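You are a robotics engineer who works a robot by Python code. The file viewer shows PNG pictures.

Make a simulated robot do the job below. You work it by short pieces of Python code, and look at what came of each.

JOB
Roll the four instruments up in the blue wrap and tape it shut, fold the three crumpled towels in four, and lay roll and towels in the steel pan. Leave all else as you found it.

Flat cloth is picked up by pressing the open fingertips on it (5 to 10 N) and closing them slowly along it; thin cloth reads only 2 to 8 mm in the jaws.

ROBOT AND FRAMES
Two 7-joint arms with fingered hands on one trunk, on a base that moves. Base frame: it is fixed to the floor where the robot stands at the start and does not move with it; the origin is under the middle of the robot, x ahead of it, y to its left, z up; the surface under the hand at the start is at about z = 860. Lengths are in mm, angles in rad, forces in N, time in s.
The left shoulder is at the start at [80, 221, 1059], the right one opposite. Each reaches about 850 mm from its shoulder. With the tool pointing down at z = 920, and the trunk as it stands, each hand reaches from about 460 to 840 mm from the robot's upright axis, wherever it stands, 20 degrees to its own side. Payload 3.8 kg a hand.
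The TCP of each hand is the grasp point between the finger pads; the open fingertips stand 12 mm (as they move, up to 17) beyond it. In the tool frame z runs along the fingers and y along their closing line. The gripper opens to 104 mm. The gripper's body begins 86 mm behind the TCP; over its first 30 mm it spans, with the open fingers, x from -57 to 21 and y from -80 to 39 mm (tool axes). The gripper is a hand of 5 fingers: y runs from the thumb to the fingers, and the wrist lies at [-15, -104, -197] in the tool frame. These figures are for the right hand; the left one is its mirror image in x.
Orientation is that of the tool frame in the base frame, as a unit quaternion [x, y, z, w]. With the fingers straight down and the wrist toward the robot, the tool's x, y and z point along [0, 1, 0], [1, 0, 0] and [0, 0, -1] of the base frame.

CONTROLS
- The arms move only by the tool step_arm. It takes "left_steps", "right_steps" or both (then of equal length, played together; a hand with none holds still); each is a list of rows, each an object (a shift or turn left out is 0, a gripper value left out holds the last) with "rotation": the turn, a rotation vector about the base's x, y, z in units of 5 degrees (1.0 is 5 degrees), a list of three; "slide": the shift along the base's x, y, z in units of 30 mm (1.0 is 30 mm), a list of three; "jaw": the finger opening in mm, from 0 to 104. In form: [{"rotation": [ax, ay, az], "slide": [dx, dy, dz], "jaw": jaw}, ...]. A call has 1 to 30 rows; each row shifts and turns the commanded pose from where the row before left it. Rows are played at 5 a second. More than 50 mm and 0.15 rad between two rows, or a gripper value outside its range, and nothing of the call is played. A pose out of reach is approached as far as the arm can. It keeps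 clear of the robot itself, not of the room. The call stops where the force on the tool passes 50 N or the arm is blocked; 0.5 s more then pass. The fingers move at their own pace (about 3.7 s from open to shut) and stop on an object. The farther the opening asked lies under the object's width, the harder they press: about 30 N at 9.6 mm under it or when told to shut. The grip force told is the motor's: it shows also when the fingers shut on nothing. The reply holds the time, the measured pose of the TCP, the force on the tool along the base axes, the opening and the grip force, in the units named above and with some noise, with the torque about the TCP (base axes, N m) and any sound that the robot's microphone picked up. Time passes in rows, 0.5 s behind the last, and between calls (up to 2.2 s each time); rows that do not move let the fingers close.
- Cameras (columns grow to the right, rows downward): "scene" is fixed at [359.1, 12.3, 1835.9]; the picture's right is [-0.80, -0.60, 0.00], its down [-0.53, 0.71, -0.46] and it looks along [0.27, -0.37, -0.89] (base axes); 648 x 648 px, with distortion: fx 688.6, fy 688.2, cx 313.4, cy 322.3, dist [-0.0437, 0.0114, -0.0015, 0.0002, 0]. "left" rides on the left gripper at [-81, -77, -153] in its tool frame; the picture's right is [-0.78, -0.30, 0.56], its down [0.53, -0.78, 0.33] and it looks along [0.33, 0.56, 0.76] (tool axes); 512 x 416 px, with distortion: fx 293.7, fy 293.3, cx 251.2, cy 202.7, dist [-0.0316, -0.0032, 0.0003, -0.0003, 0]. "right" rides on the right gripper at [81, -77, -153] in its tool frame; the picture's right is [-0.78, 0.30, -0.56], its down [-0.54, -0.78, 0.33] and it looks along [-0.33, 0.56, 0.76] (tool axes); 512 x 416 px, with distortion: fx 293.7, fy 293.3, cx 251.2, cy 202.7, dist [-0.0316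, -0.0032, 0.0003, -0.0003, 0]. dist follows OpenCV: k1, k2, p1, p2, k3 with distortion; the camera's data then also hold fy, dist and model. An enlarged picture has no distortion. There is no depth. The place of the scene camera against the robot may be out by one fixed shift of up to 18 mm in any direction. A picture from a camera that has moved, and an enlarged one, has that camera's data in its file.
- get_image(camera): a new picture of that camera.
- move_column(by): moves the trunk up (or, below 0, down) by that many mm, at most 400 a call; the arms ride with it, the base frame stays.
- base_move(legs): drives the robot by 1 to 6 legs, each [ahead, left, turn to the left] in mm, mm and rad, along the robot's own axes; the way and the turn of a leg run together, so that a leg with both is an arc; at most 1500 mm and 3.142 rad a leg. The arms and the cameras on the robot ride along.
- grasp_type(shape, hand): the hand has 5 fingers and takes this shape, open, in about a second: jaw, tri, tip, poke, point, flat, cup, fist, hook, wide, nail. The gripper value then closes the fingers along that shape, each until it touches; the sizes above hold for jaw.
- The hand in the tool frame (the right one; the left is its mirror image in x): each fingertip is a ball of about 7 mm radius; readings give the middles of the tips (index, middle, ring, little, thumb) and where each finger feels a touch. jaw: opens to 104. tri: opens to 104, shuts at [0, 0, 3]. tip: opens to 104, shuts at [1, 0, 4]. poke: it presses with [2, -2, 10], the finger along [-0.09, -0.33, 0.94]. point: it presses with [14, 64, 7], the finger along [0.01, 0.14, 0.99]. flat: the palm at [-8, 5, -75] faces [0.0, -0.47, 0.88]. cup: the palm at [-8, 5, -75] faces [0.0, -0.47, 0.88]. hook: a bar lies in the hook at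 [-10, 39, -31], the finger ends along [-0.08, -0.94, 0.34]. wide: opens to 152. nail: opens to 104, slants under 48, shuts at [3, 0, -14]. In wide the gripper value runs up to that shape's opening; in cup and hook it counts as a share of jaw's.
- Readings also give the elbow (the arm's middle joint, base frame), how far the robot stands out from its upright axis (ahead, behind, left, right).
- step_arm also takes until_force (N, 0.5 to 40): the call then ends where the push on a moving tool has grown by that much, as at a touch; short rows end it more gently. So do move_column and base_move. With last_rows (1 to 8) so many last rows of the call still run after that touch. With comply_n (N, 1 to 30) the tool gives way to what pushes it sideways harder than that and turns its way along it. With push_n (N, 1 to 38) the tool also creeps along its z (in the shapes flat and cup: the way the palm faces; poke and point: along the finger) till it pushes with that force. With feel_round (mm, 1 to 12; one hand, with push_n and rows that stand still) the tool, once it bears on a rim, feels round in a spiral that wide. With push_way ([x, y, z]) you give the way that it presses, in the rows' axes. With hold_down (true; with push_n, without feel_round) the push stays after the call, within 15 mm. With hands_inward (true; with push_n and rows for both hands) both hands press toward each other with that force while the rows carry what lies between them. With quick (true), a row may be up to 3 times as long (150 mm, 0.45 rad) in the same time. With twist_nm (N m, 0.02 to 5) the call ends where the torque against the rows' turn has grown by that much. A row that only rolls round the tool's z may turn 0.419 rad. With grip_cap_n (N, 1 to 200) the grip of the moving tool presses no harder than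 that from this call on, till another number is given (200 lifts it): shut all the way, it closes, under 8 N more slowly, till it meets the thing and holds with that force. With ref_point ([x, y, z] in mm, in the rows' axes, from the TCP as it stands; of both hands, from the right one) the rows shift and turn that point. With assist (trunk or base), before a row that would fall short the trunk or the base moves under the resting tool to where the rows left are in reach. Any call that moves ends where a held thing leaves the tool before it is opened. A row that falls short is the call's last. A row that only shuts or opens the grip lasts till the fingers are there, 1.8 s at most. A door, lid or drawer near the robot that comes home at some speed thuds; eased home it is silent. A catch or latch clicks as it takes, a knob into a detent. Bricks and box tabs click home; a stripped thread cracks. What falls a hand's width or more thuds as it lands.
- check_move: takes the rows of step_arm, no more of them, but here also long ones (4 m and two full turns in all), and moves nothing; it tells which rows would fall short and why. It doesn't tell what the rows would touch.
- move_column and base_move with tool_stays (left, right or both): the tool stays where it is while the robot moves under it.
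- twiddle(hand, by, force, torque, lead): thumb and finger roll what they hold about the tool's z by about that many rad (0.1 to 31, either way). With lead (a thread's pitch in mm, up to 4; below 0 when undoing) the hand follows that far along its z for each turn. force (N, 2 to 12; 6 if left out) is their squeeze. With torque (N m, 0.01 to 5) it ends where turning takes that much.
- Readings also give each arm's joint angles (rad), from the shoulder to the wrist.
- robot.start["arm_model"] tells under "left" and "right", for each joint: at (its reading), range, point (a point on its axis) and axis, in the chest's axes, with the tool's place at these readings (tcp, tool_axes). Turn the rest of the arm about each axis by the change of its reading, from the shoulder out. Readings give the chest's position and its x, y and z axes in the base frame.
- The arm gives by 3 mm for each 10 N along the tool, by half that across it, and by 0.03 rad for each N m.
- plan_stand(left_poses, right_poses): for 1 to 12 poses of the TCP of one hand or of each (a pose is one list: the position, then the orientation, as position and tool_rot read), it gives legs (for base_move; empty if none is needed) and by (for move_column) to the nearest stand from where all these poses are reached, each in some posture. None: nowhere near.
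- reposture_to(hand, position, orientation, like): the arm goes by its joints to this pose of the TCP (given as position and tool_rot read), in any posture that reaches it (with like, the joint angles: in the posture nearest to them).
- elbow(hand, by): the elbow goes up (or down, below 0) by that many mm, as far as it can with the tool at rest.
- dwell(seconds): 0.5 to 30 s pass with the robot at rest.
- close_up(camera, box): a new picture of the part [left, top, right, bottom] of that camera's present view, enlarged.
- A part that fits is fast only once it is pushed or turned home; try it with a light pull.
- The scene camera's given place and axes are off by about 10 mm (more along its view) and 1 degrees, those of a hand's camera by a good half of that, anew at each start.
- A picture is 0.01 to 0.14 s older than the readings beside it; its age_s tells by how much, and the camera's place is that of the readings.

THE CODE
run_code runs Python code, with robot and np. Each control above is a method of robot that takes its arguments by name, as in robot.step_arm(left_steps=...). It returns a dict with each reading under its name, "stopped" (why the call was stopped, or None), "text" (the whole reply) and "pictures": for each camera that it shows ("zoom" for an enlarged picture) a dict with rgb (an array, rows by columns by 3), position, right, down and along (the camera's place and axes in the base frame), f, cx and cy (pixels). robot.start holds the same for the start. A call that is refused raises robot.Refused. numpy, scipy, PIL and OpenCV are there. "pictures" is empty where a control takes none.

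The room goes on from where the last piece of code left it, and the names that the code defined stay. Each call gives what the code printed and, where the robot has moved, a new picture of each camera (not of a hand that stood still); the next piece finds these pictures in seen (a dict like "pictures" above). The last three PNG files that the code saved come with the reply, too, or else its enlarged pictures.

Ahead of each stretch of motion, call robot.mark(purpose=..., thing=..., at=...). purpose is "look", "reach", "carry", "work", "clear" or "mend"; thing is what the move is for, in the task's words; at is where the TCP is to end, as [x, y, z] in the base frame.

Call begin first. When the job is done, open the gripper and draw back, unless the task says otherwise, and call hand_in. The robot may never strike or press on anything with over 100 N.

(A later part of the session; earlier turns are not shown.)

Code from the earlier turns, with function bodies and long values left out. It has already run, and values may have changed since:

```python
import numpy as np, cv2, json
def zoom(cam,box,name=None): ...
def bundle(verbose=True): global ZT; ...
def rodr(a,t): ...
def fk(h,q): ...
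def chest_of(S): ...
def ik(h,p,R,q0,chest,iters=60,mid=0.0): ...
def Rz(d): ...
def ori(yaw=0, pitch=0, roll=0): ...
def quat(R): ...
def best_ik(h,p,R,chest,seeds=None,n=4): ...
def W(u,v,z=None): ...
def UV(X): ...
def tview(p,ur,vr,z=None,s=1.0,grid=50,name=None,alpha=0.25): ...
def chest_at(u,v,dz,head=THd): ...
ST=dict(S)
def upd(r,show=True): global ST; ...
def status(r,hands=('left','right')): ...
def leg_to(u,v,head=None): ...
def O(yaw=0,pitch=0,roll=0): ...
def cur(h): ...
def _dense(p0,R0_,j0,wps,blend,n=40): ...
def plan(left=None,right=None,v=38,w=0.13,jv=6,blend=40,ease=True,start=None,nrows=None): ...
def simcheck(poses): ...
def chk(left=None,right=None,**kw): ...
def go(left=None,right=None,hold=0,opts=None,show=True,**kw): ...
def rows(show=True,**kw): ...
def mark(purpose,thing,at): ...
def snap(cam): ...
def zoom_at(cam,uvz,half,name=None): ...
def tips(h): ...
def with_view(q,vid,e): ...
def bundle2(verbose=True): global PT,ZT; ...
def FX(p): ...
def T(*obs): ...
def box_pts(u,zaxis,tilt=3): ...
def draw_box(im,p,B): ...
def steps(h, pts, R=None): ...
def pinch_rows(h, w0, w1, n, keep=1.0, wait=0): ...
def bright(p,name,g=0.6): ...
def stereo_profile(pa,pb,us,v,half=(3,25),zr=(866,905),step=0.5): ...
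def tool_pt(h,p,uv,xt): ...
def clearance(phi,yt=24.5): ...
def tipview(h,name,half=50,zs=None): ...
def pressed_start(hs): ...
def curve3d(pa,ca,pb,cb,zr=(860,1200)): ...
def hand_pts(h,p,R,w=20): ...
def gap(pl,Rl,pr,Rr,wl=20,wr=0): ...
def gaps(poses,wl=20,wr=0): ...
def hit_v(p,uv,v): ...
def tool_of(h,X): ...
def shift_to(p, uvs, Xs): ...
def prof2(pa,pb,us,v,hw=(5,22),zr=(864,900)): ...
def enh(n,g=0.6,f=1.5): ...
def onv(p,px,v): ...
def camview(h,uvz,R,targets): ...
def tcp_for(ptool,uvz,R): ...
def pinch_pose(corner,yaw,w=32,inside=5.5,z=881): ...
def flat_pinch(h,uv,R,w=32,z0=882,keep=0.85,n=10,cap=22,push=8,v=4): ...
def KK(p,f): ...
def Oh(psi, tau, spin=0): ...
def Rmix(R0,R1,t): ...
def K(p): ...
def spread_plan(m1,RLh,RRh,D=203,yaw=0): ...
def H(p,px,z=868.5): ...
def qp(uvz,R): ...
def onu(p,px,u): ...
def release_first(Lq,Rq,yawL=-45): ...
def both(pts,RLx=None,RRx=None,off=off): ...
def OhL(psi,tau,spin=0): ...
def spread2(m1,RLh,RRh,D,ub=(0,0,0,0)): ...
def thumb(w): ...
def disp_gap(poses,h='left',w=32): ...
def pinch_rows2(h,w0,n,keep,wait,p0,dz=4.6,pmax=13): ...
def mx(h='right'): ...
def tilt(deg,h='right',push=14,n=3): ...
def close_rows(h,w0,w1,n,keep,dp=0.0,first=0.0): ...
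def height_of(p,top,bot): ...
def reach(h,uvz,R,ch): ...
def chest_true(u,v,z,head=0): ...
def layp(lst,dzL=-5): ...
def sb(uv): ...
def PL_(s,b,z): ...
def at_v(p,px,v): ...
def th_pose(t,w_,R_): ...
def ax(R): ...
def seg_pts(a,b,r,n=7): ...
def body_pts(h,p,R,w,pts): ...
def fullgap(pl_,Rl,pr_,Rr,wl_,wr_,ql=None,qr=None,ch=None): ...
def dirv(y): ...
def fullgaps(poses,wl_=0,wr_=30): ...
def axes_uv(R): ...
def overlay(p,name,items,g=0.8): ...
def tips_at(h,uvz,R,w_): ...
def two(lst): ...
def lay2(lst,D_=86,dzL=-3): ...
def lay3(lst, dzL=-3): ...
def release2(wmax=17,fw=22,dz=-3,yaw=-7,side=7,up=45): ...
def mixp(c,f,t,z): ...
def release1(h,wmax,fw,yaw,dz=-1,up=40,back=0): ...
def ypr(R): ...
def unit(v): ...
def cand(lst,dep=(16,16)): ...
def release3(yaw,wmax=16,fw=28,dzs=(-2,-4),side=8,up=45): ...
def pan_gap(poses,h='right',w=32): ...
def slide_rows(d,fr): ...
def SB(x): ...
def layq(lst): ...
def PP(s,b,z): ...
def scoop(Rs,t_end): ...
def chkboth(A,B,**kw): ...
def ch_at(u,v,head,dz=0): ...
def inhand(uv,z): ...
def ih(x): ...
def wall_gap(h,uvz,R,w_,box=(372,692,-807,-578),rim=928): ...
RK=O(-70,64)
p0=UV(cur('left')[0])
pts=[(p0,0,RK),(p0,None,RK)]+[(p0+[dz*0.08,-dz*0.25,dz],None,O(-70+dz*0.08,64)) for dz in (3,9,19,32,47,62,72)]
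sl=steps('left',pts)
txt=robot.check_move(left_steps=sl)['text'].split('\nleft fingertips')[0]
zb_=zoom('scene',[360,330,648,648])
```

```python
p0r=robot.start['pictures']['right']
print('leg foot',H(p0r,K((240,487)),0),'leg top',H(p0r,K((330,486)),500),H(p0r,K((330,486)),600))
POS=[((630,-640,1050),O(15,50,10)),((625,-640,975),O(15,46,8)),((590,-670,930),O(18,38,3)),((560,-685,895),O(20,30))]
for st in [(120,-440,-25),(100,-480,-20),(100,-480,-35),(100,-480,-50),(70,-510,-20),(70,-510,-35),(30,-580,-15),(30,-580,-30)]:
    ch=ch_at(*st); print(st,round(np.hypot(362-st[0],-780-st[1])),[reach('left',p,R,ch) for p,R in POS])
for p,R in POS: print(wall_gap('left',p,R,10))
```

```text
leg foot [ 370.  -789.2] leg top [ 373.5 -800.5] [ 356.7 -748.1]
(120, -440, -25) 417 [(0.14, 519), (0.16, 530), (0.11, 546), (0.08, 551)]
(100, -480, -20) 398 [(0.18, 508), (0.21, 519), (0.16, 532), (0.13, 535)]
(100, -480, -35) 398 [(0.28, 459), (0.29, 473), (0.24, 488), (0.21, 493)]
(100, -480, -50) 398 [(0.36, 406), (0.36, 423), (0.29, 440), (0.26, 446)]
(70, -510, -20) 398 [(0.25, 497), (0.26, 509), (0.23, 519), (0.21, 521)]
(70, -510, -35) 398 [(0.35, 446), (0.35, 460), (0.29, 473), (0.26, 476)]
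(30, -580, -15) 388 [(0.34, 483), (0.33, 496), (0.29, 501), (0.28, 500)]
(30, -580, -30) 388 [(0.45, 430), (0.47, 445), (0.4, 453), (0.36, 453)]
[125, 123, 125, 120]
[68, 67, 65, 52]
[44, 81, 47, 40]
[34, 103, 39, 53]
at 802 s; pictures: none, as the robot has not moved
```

```python
A=[((520,80,1020),O(-56,63,2),None),((555,30,1060),O(-30,60,8),None),((595,-40,1068),O(5,55,12),None)]
out,poses=plan(A,None,v=22,w=0.08,blend=35)
txt=robot.check_move(**out)['text'].split('\nleft fingertips')[0]; print(len(out['left_steps']),txt[:300])
if 'every row' in txt:
    mark('carry','towels',(560,-685,895))
    r=rows(**out)
    pl=snap('left'); bright(pl,'l.png',0.6)
    zs=zoom_at('scene',(630,-20,1020),130); bright(zs,'s.png',0.85)
```

```text
19 left hand would fall short: row 15 (row 15: joint 4 at its end (1 is at the shoulder); short by 5.0 mm and 0.035 rad; another posture of the arm reaches the last pose; with assist the robot looks for a place from which the rows are in reach)
at 802 s; pictures: scene
```

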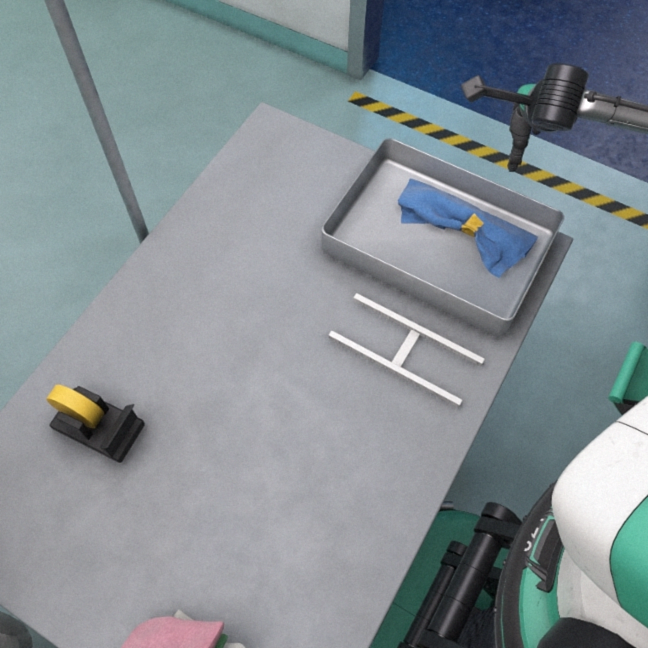

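```python
STAND=(70,-510,-30)
def to_now(p,R,st=STAND):
    # pose that the arm sees now as it will see (p,R) from the stand st
    b=UV(np.array([*ST['robot x, y, heading'][:2],0]))[:2]; a=np.radians(-st[2]); d=np.array(p[:2],float)-st[:2]
    return (np.r_[b+[d[0]*np.cos(a)-d[1]*np.sin(a),d[0]*np.sin(a)+d[1]*np.cos(a)],p[2]],Rz(-st[2])@R,None)
A=[((535,85,1025),O(-56,63,2),None),((600,45,1070),O(-28,60,8),None),((650,-30,1088),O(12,54,12),None)]
C=[to_now(p,R) for p,R in POS]; print([c[0].round() for c in C])
out,poses=plan(A+C,None,v=60,w=0.14,blend=25); print(len(out['left_steps']))
print(robot.check_move(left_steps=out['left_steps'][:30])['text'].split('\nleft fingertips')[0][:400])
out,poses=plan(A,None,v=22,w=0.08,blend=35)
txt=robot.check_move(**out)['text'].split('\nleft fingertips')[0]; print(len(out['left_steps']),txt[:300])
```

```text
[array([ 682.,  -65., 1050.]), array([677., -68., 975.]), array([ 662., -111.,  930.]), array([ 644., -139.,  895.])]
20
every row is in reach
21 every row is in reach
at 802 s; pictures: scene
```

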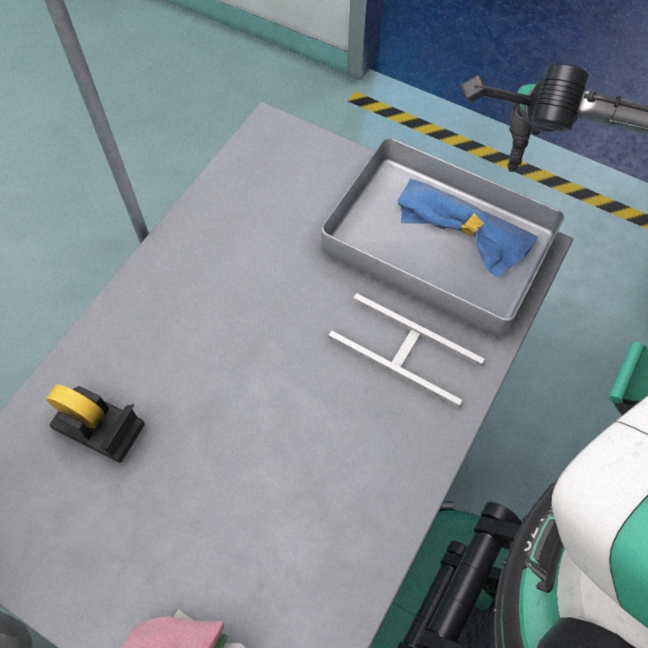

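```python
A=[((535,85,1025),O(-56,63,2),None),((600,45,1072),O(-28,60,8),None),((650,-25,1095),O(12,54,12),None),((676,-70,1095),O(42,50,12),None)]
out,poses=plan(A,None,v=22,w=0.085,blend=35)
txt=robot.check_move(**out)['text'].split('\nleft fingertips')[0]; print(len(out['left_steps']),txt[:300])
if 'every row' in txt:
    mark('carry','towels',(560,-685,895))
    r=rows(**out)
    pl=snap('left'); bright(pl,'l.png',0.6)
    zs=zoom_at('scene',(680,-30,1050),130); bright(zs,'s.png',0.85)
```

```text
26 every row is in reach
t 808.0 stopped: None
  left uvz [ 676.3  -69.9 1094.7] ypr [42.2 50.1 11.9] F [0.1, 0.9, -1.2] w 0.0 gf 21.6 q [ 0.68  0.11 -0.8   1.74  2.04  1.84 -2.21]
  extra {"left joints allow a turn about the tool's z of": [1.047, -0.873]}
at 808 s; pictures: scene, left, l.png, s.png
```

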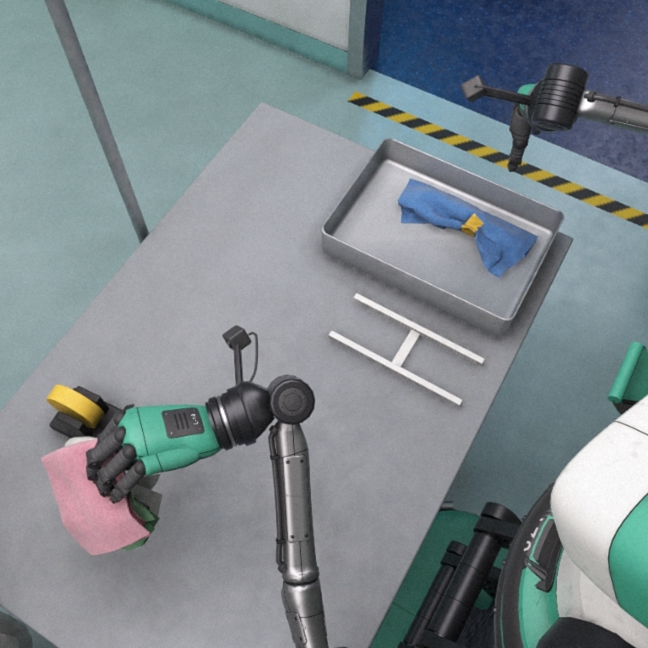

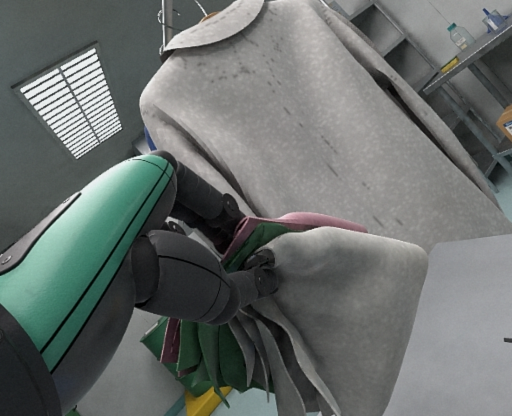

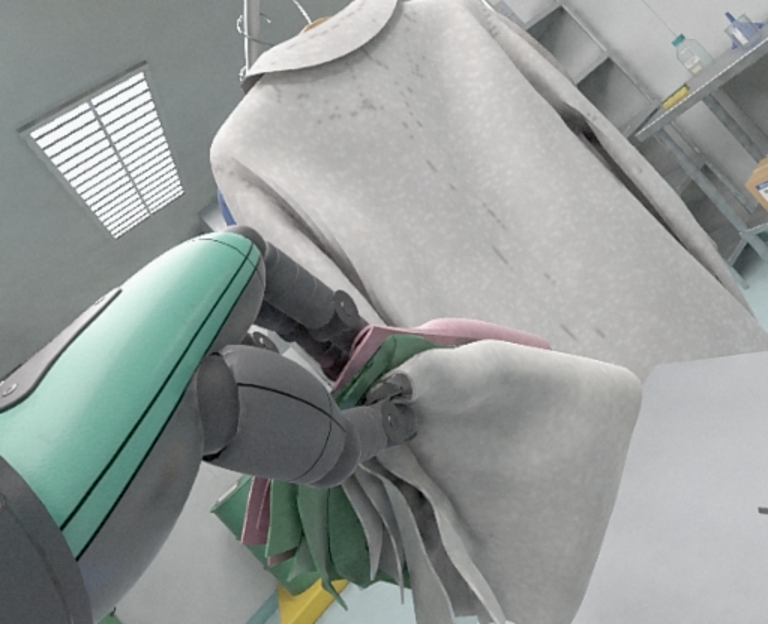

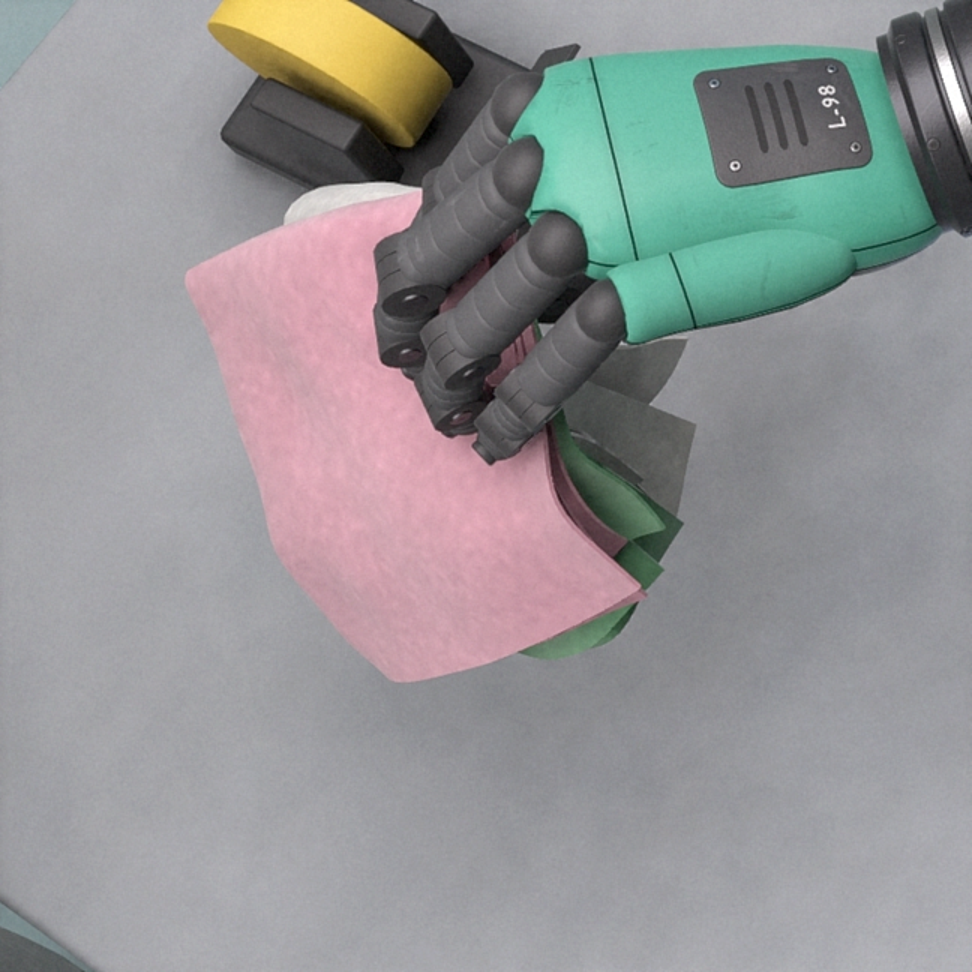

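```python
LAY=[((730,-545,1025),O(20,50,12)),((712,-562,1000),O(20,50,12)),((680,-588,967),O(20,48,10)),((640,-620,946),O(20,44,7)),((600,-651,924),O(20,37,3)),((560,-682,897),O(20,31,0)),((520,-690,897),O(20,28,0))]
for p,R in LAY: print(p,wall_gap('left',p,R,10))
for st in [(80,-497,-22),(75,-503,-26),(70,-510,-30)]:
    C=[to_now(p,R,st) for p,R in LAY]
    out,poses=plan(C,None,v=25,w=0.1,blend=10)
    b=np.array(st[:2]); a=np.radians(st[2]); d=np.array([544.5,162.6]); land=b+[d[0]*np.cos(a)-d[1]*np.sin(a),d[0]*np.sin(a)+d[1]*np.cos(a)]
    print(st,land.round(),len(out['left_steps']),robot.check_move(**out)['text'].split('\nleft fingertips')[0][:250])
print(leg_to(75,-503,-26))
```

```text
(730, -545, 1025) [165, 77, 130, 76]
(712, -562, 1000) [135, 50, 100, 51]
(680, -588, 967) [94, 26, 67, 23]
(640, -620, 946) [61, 37, 48, 19]
(600, -651, 924) [46, 70, 45, 20]
(560, -682, 897) [32, 105, 38, 50]
(520, -690, 897) [31, 142, 47, 57]
(80, -497, -22) [ 646. -550.] 18 every row is in reach
(75, -503, -26) [ 636. -596.] 18 every row is in reach
(70, -510, -30) [ 623. -641.] 20 every row is in reach
[5.571800760774433, -278.68904305884433, -0.45339180754480635]
at 809 s; pictures: scene
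```

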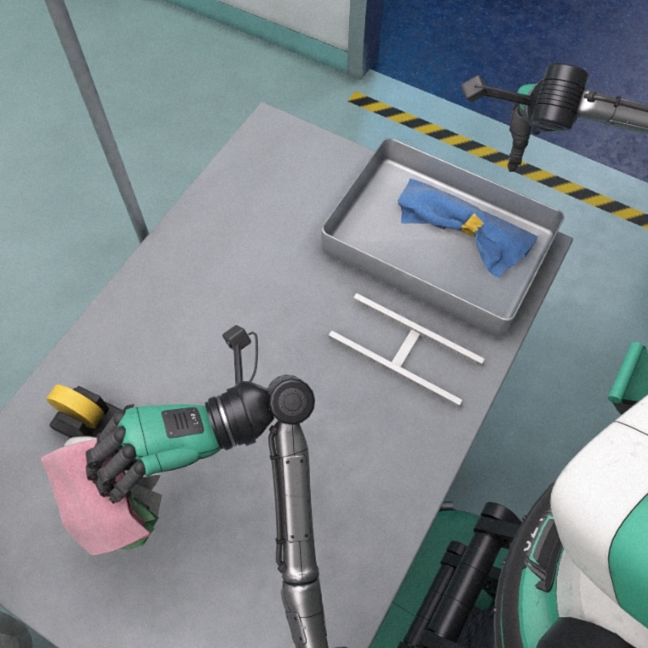

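```python
pr=snap('right')
for p in [(318,400),(330,340),(385,415),(400,150)]: print(p,H(pr,p,0),H(pr,p,600))
bright(pr,'r.png',0.8)
print(leg_to(80,-497,-22), UV(np.array(ST['right_elbow'])))
```

```text
(318, 400) [ -619.1 -1206.2] [ -46.5 -951.2]
(330, 340) [ -542.5 -1489.5] [   -8.2 -1093.1]
(385, 415) [-1112.7 -1433.2] [ -293.6 -1064.9]
(400, 150) [ -448.6 -3592.2] [   38.9 -2145.9]
[-0.3624644200908911, -271.1472933324721, -0.3835786374650332] [ 108.46437273 -741.02273234 1236.1       ]
at 809 s; pictures: r.png
```

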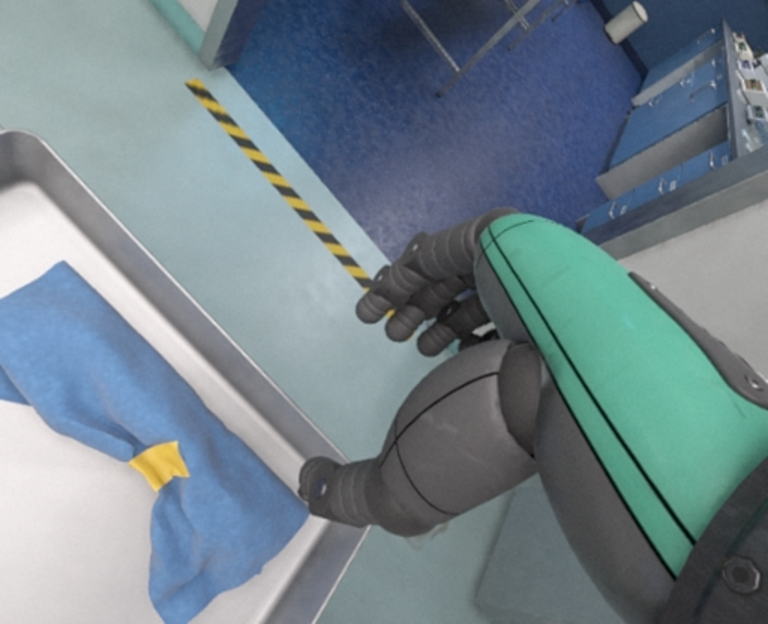

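```python
mark('carry','towels',(646,-550,1095))
r=robot.base_move(legs=[leg_to(80,-497,-22)]); 
try: upd(r)
except Exception as e: print('noupd',e)
print(r['stopped']); print(r['text'][:600])
```

```text
t 811.7 stopped: None
  left uvz [ 647.8 -544.3 1094.7] ypr [20.7 50.2 11.8] F [0.2, 0.6, -1.2] w 0.0 gf 22.3 q [ 0.68  0.1  -0.8   1.74  2.04  1.84 -2.21]
  right uvz [  202.1 -1136.8  1049.3] ypr [-93.7  -0.    0. ] F [-0.3, 0.2, -0.1] w 61.2 gf 0.1 q [ 1.6   1.85 -1.5   2.09  0.95 -1.56  1.5 ]
None
t: 811.7
left_position: [692.4, -486.4, 1094.7]
left_tool_rot: [0.443, 0.786, 0.407, 0.146]
left_wrist_force: [0.2, 0.6, -1.2]
left_moment: [0.03, -0.01, -0.08]
left_grip_width: 0.0
left_grip_force: 22.3
left_shape: jaw
left_fingertips: [[-8.2, 6.7, 5.2], [9.9, 5.4, 5.3], [28.0, 0.6, 0.3], [43.2, 1.1, -11.8], [-3.1, -16.6, 4.4]]
left_joint angles: [0.681, 0.105, -0.796, 1.74, 2.039, 1.84, -2.208]
left_elbow: [396.0, -322.9, 1005.7]
right_position: [299.4, -1115.1, 1049.3]
right_tool_rot: [1.0, 0.011, 0.0, 0.0]
right_wrist_force: [-0.3, 0.2, -0.1]
right_moment: [-0.02, -0.02, 0.02]
right_grip_w
at 812 s; pictures: scene, right, left
```

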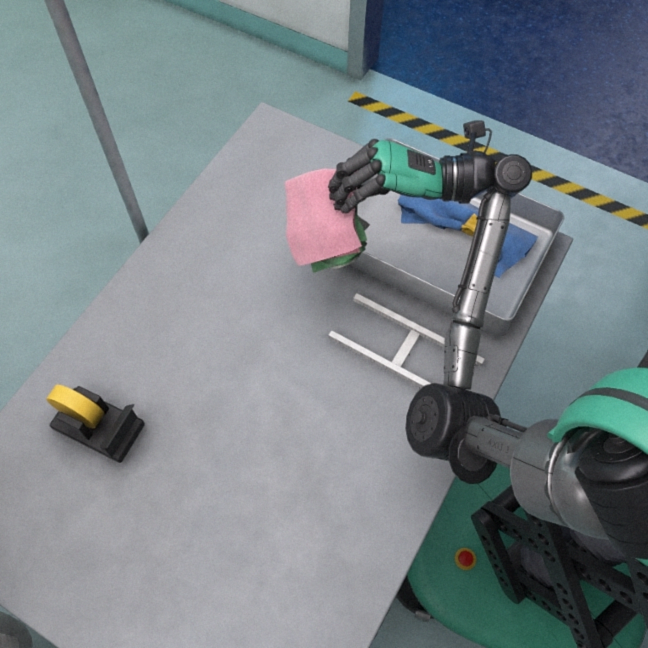

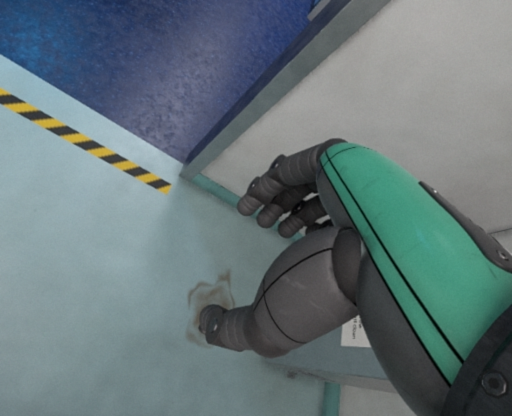

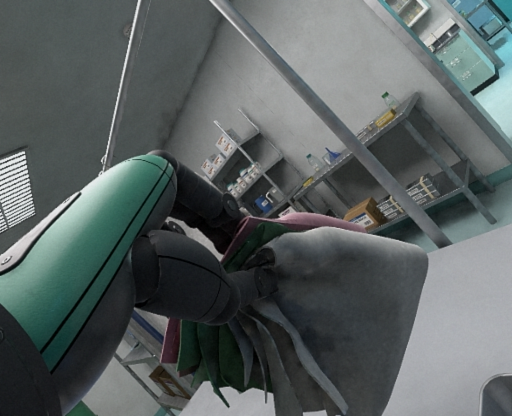

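```python
A=[((705,-522,1078),O(20,50,12),None),((745,-530,1040),O(20,50,12),None),((714,-560,1003),O(20,50,12),None),((682,-587,970),O(20,48,10),None)]
out,poses=plan(A,None,v=[20,16,13,12],w=0.08,blend=22)
txt=robot.check_move(**out)['text'].split('\nleft fingertips')[0]; print(len(out['left_steps']),txt[:300])
if 'every row' in txt:
    mark('carry','towels',(560,-682,897))
    r=rows(**out); print(UV(np.array(ST['left_elbow'])))
    pl=snap('left'); bright(pl,'l.png',0.6)
    zs=zoom_at('scene',(680,-590,930),170); bright(zs,'s.png',0.85)
```

```text
16 every row is in reach
t 815.9 stopped: None
  left uvz [ 682.7 -585.5  969.5] ypr [19.8 47.8 10.4] F [0.5, 0.6, -1.3] w 0.0 gf 21.8 q [ 0.64 -0.   -0.8   1.32  2.04  1.66 -1.85]
  extra {"left joints allow a turn about the tool's z of": [1.222, -1.047]}
[ 344.20289149 -382.22557409  998.9       ]
at 816 s; pictures: scene, left, l.png, s.png
```

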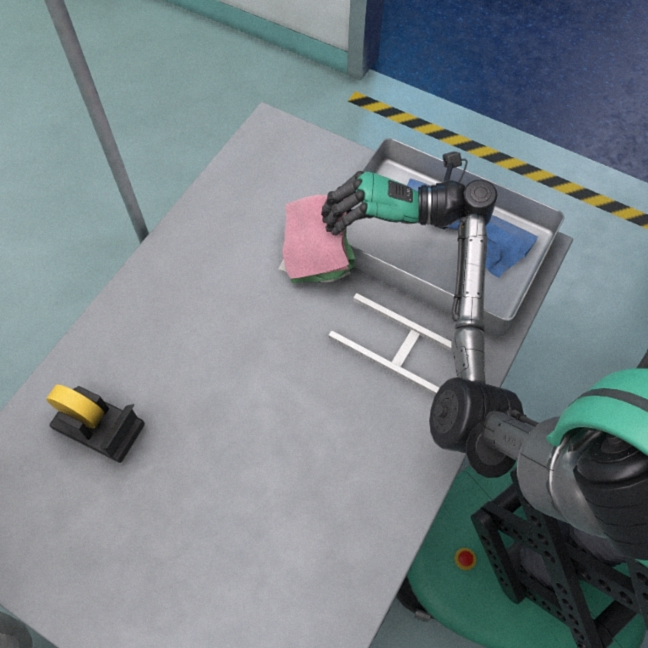

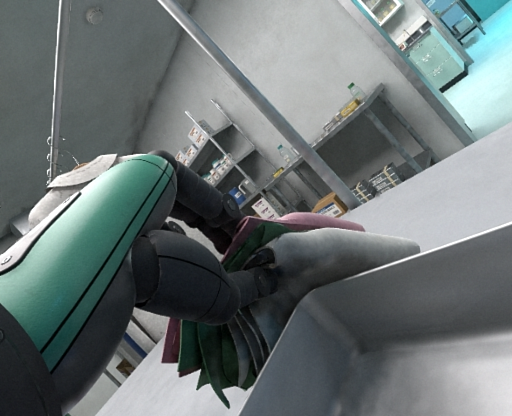

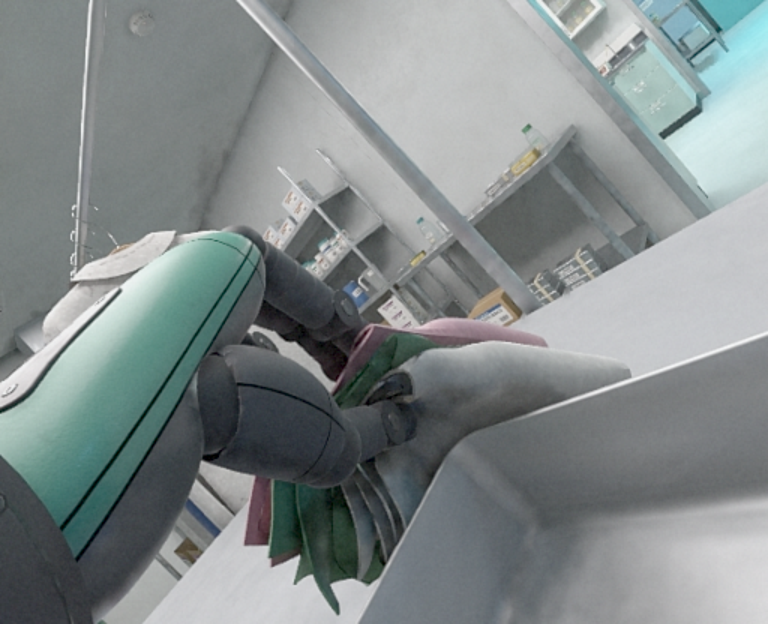

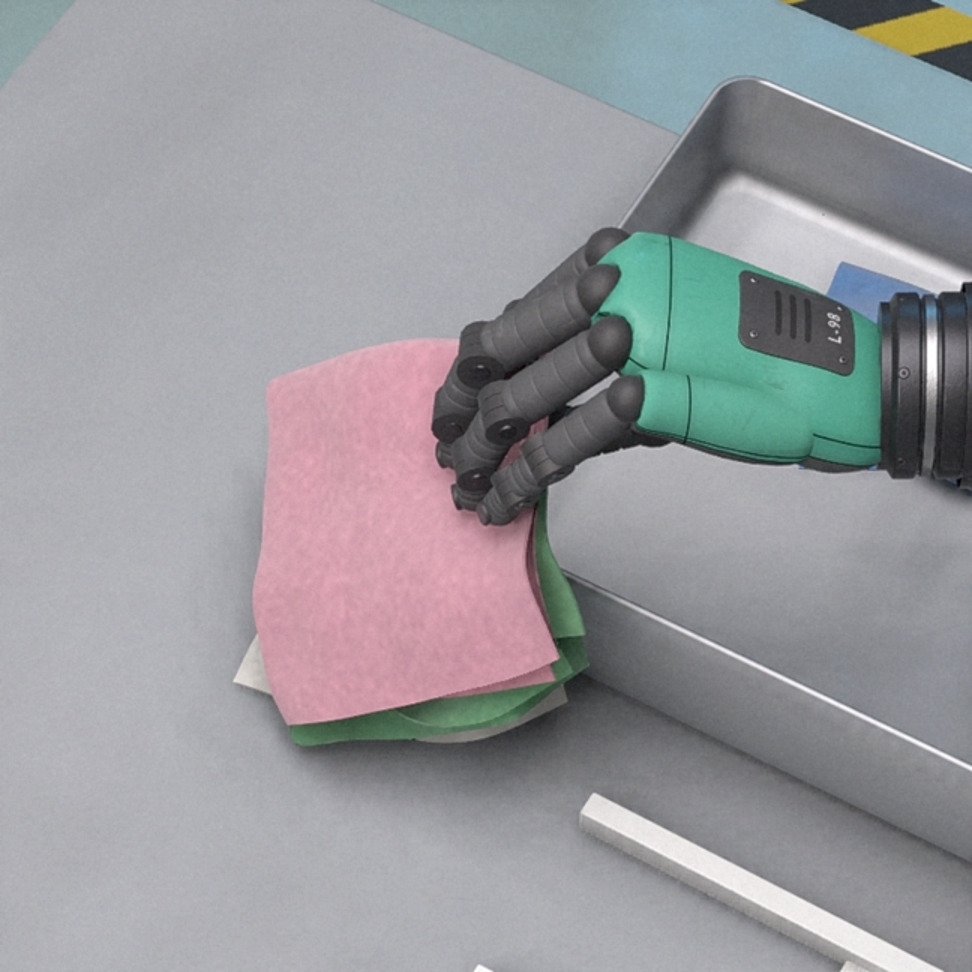

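```python
P0=UV(cur('left')[0])
x=T((zs,K((268,383))),(pl,K((548,345)))); print('pink fold far',x,(x[0]-P0).round(),np.degrees(np.arctan2(*(x[0]-P0)[[1,0]])),np.linalg.norm(x[0]-P0))
x=T((zs,K((558,660))),(pl,K((245,543)))); print('pink near left',x,(x[0]-P0).round(),np.degrees(np.arctan2(*(x[0]-P0)[[1,0]])),np.linalg.norm(x[0]-P0))
x=T((zs,K((590,665))),(pl,K((338,614)))); print('green near left',x,(x[0]-P0).round(),np.degrees(np.arctan2(*(x[0]-P0)[[1,0]])),np.linalg.norm(x[0]-P0))
for z in (880,900,920): x=np.r_[H(zs,K((292,725)),z),z]; print('pink far left',z,(x-P0).round(),np.degrees(np.arctan2(*(x-P0)[[1,0]])),np.linalg.norm(x-P0))
x=np.r_[H(zs,K((234,682)),868),868]; print('white',(x-P0).round(),np.degrees(np.arctan2(*(x-P0)[[1,0]])),np.linalg.norm(x-P0))
print('white fold far',[ (np.r_[H(pl,K((630,372)),z),z]-P0).round() for z in (900,915)])
print('rim',[H(pl,K(p),926) for p in [(765,333),(620,383),(480,430),(420,500),(362,620)]])
```

```text
pink fold far (array([ 776.8, -599.3,  912.5]), array([0.7, 0.7])) [ 94. -14. -57.] -8.349183323550172 110.85800273325648
pink near left (array([ 615.6, -524.6,  958.5]), array([1.6, 1.6])) [-67.  61. -11.] 137.78720663563894 91.29600448566785
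green near left (array([ 616.3, -552. ,  917.1]), array([0.9, 0.9])) [-66.  33. -52.] 153.24169542559216 90.99462994881392
pink far left 880 [ 21.  89. -90.] 76.55849842120483 127.70047713250867
pink far left 900 [ 14.  99. -70.] 81.87616152423429 121.44556999487646
pink far left 920 [  7. 109. -50.] 86.37809941737154 119.54110724627868
white [  53.   78. -102.] 55.680742355527336 138.55367807134536
white fold far [array([ 61., -59., -70.]), array([ 37., -73., -54.])]
rim [array([ 698.7, -707.2]), array([ 698.1, -665.5]), array([ 696.9, -599.5]), array([ 662.1, -582.4]), array([ 612.9, -588.4])]
at 816 s; pictures: none, as the robot has not moved
```

```python
A=[((645,-620,950),O(16,45,7),None),((608,-652,932),O(13,40,4),None)]
for p,R,_ in A: print(wall_gap('left',p,R,10,box=(366,698,-807,-584)))
out,poses=plan(A,None,v=12,w=0.06,blend=15)
txt=robot.check_move(**out)['text'].split('\nleft fingertips')[0]; print(len(out['left_steps']),txt[:300])
if 'every row' in txt:
    r=rows(**out); print(UV(np.array(ST['left_elbow'])))
    pl=snap('left'); bright(pl,'l.png',0.6)
    zs=zoom_at('scene',(630,-630,910),170); bright(zs,'s.png',0.85)
```

```text
[65, 40, 53, 23]
[45, 69, 46, 18]
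10 every row is in reach
t 818.7 stopped: None
  left uvz [ 607.8 -652.3  932.7] ypr [12.9 40.3  3.9] F [0.5, 0.5, -0.9] w 0.0 gf 20.9 q [ 0.55 -0.02 -0.96  1.45  2.17  1.66 -1.79]
  extra {"left joints allow a turn about the tool's z of": [1.047, -0.524]}
[ 320.19277542 -380.14607267  984.        ]
at 819 s; pictures: scene, left, l.png, s.png
```

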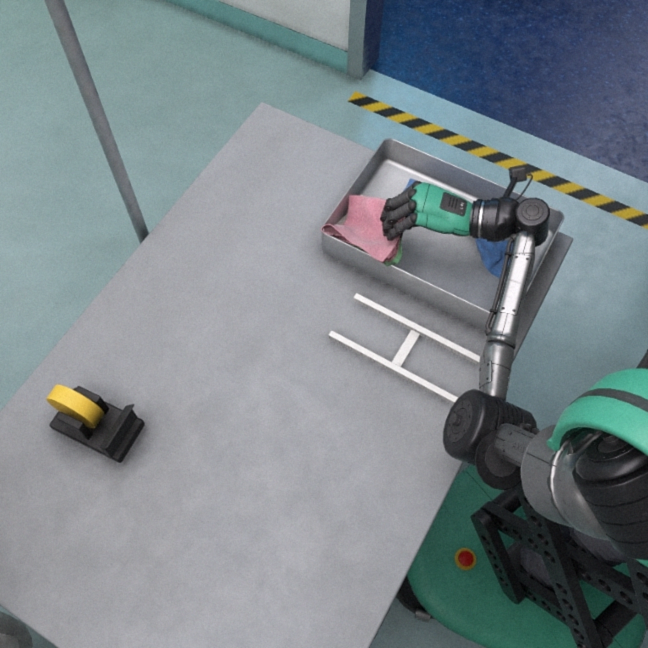

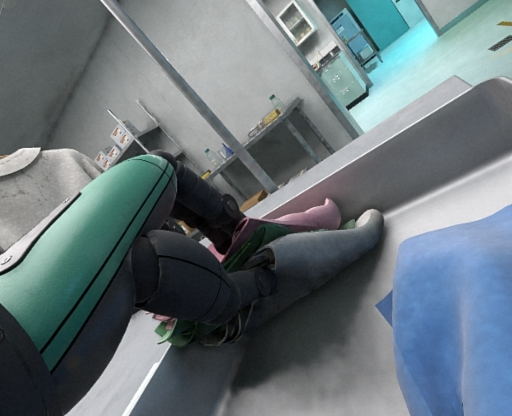

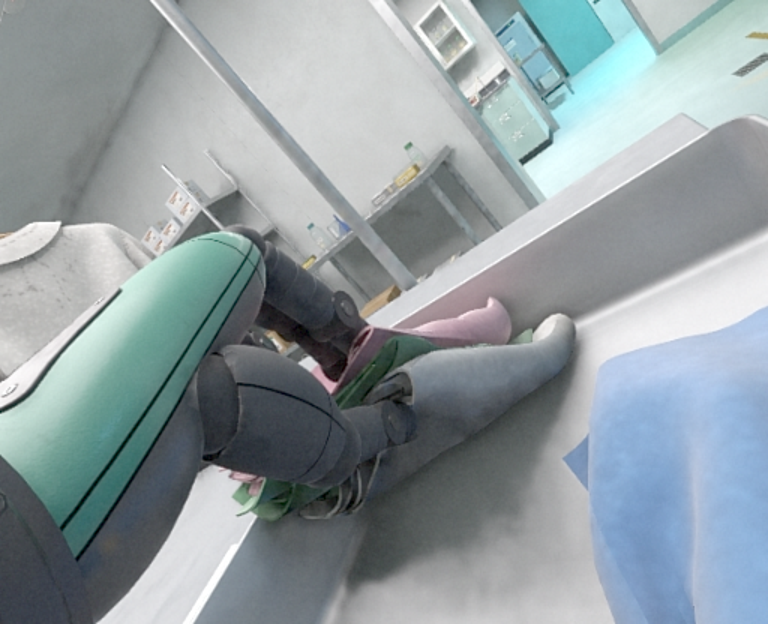

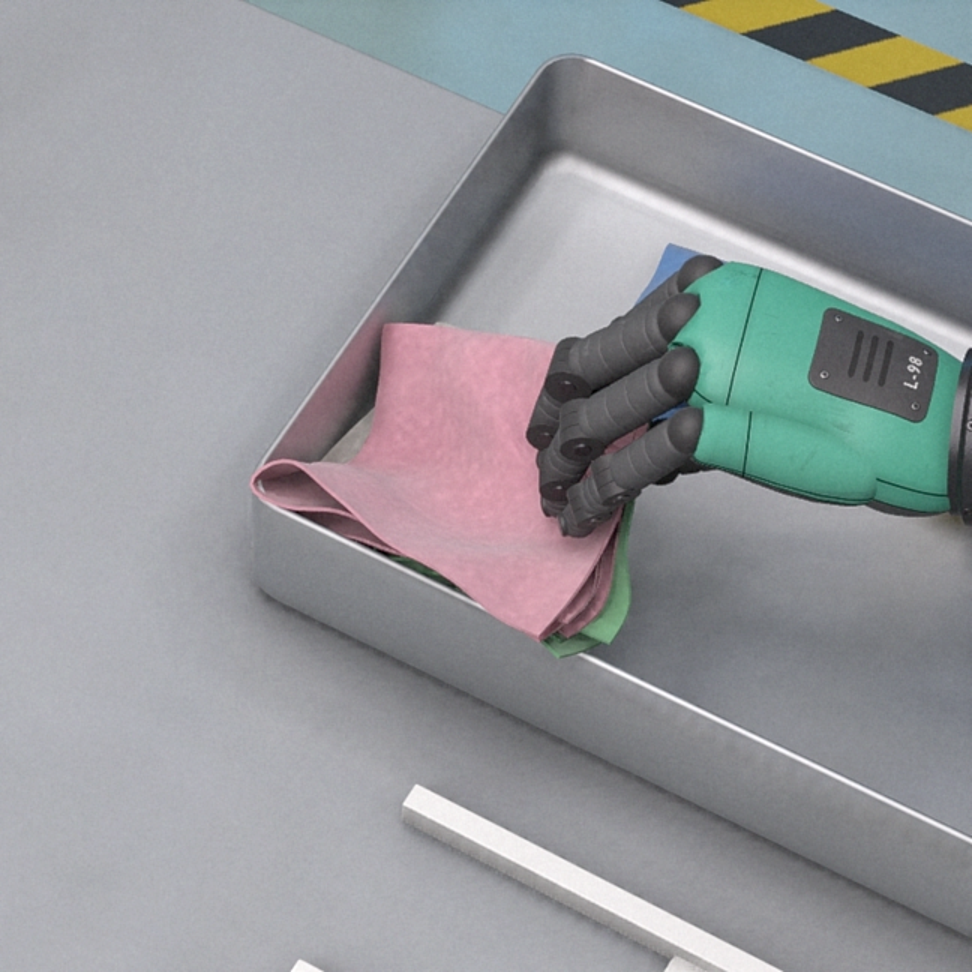

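```python
A=[((578,-673,914),O(11,37,2),None),((548,-692,899),O(10,33,0),None)]
for p,R,_ in A: print(wall_gap('left',p,R,10,box=(366,698,-807,-584)))
out,poses=plan(A,None,v=11,w=0.06,blend=15)
txt=robot.check_move(**out)['text'].split('\nleft fingertips')[0]; print(len(out['left_steps']),txt[:300])
if 'every row' in txt:
    r=rows(**out); print(UV(np.array(ST['left_elbow'])))
    pl=snap('left'); bright(pl,'l.png',0.6)
    zs=zoom_at('scene',(590,-660,900),170); bright(zs,'s.png',0.85)
```

```text
[30, 99, 37, 36]
[29, 125, 34, 54]
9 every row is in reach
t 821.0 stopped: None
  left uvz [ 547.8 -691.4  900.7] ypr [10.4 33.4 -0.1] F [1.3, 1.0, 3.4] w 0.0 gf 22.0 q [ 0.57 -0.02 -1.12  1.48  2.35  1.74 -1.67]
  extra {"left joints allow a turn about the tool's z of": [1.047, -0.349]}
[ 320.86586964 -385.12271252  985.2       ]
at 821 s; pictures: scene, left, l.png, s.png
```

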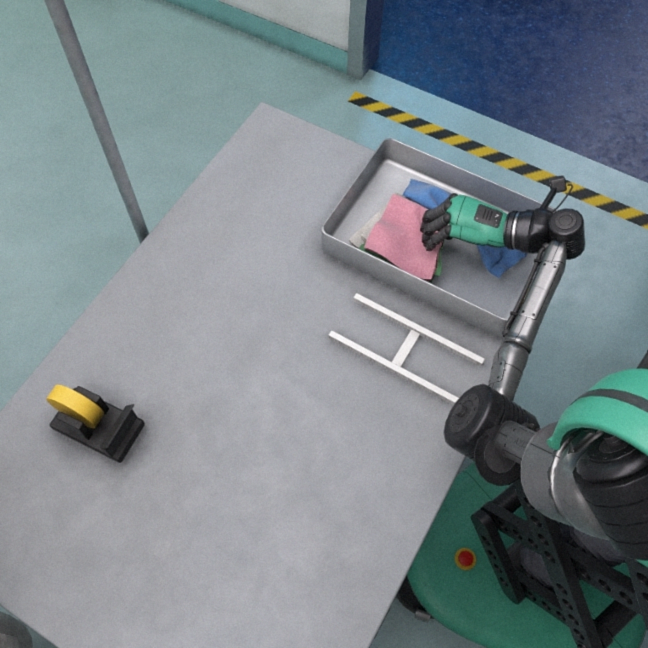

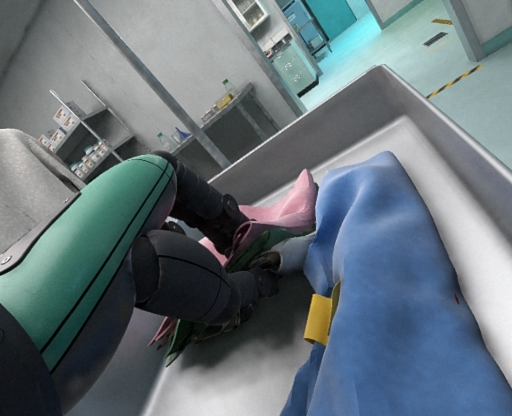

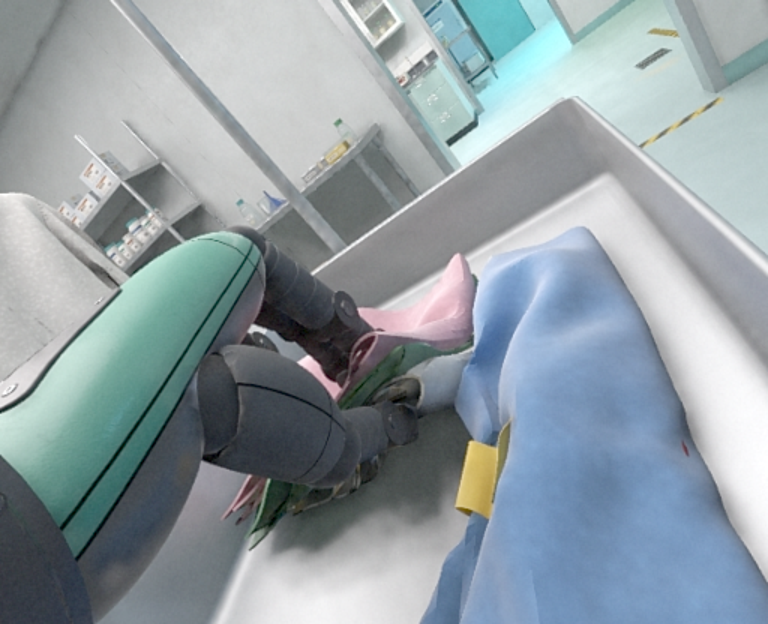

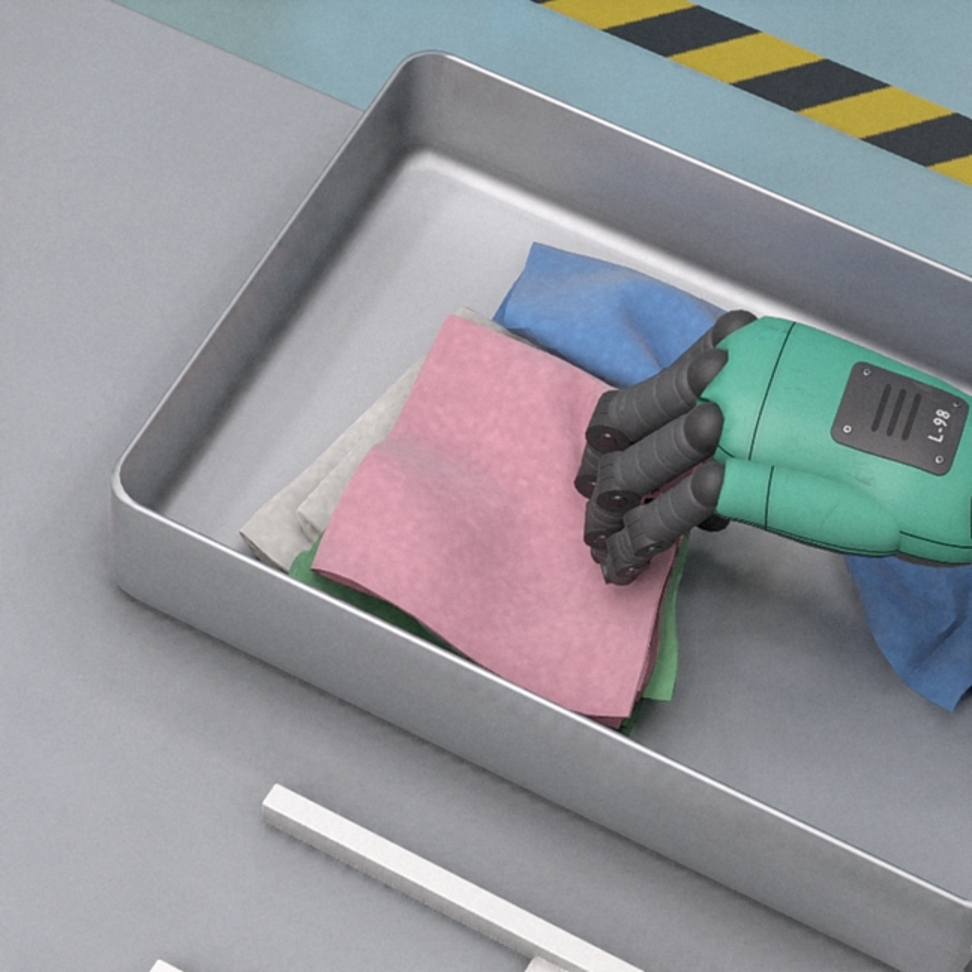

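```python
Rf=O(10,33); x_,y_,z_=axes_uv(Rf); tp=tips('left'); print(tp)
F0=UV(cur('left')[0])+y_*7   # finger side at shut
hy=unit(np.array([y_[0],y_[1],0])); pts=[]
for w_ in (7,12,17.5,23,28.5,34,39.5,45,50.5,56,61.5,67):
    p=F0-y_*(w_/2+7)-hy*min(4,w_*0.08)
    th=tips_at('left',p,Rf,w_)[3]
    p=p+[0,0,max(0,876.5-th[2])]
    pts.append((p,w_,Rf))
for p,w_,R in pts[1::2]:
    t=tips_at('left',p,R,w_); A_,ra=hand_pts('left',W(*p),R,w_); print(w_,p.round(),'idx',t[0].round(),'th',t[3].round(),'low',round((A_[:,2]-ra).min()),wall_gap('left',p,R,w_,box=(366,698,-807,-584)))
e=pts[-1][0]
up=[(e+d,None,O(10,pt)) for d,pt in [((-2,0,3),33),((-5,0,11),32),((-8,0,25),30),((-10,0,45),28),((-10,0,68),26),((-10,0,88),25)]]
sl=steps('left',pts+up)
txt=robot.check_move(left_steps=sl)['text'].split('\nleft fingertips')[0]; print(txt[:300])
```

```text
[[ 557.  -698.1  900.2]
 [ 551.2 -680.6  900.6]
 [ 542.3 -663.8  900.7]
 [ 534.6 -649.9  911.1]
 [ 538.5 -695.9  887.6]]
12 [ 542. -692.  897.] idx [ 556. -696.  902.] th [ 532. -694.  888.] low 881 [25, 130, 33, 55]
23 [ 536. -693.  894.] idx [ 555. -696.  902.] th [ 522. -696.  882.] low 875 [20, 133, 30, 55]
34 [ 531. -694.  892.] idx [ 554. -696.  902.] th [ 512. -698.  876.] low 869 [16, 134, 27, 55]
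45 [ 526. -695.  895.] idx [ 553. -697.  908.] th [ 502. -699.  876.] low 869 [17, 135, 30, 55]
56 [ 521. -696.  898.] idx [ 553. -697.  914.] th [ 493. -701.  876.] low 869 [19, 136, 33, 55]
67 [ 516. -697.  901.] idx [ 553. -697.  920.] th [ 484. -703.  876.] low 869 [21, 136, 36, 55]
every row is in reach
at 821 s; pictures: scene
```

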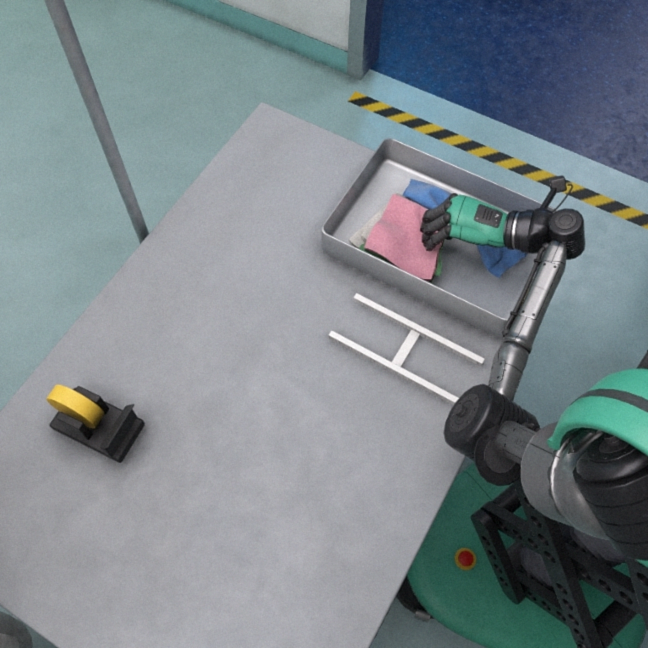

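```python
r=robot.get_image(camera='left')
print({k:ST[k] for k in ('left_wrist_force','left_moment')}, {k:r[k] for k in r if k in ('left_wrist_force','left_moment','left_touch')})
print(UV(snap('left')['position']))
```

```text
{'left_wrist_force': [1.3, 1.0, 3.4], 'left_moment': [0.14, -0.11, -0.06]} {}
[ 416.27911652 -798.19618337  986.4       ]
at 821 s; pictures: none, as the robot has not moved
```

```python
mark('clear','towels',up[-1][0])
r=rows(left_steps=sl[:12]); 
pl0=snap('left'); bright(pl0,'l0.png',0.6)
zs=zoom_at('scene',(570,-660,900),150); bright(zs,'s.png',0.85)
```

```text
t 823.9 stopped: None
  left uvz [ 515.8 -697.5  901.5] ypr [ 9.9 32.2 -0.1] F [1.9, 0.8, 5.8] w 70.6 gf 0.1 q [ 0.59 -0.03 -1.2   1.52  2.39  1.82 -1.65]
  extra {'left_touch': [None, None, None, None, [-3.8, -48.3, 11.1]], "left joints allow a turn about the tool's z of": [1.047, -0.349]}
at 824 s; pictures: scene, left, l0.png, s.png
```

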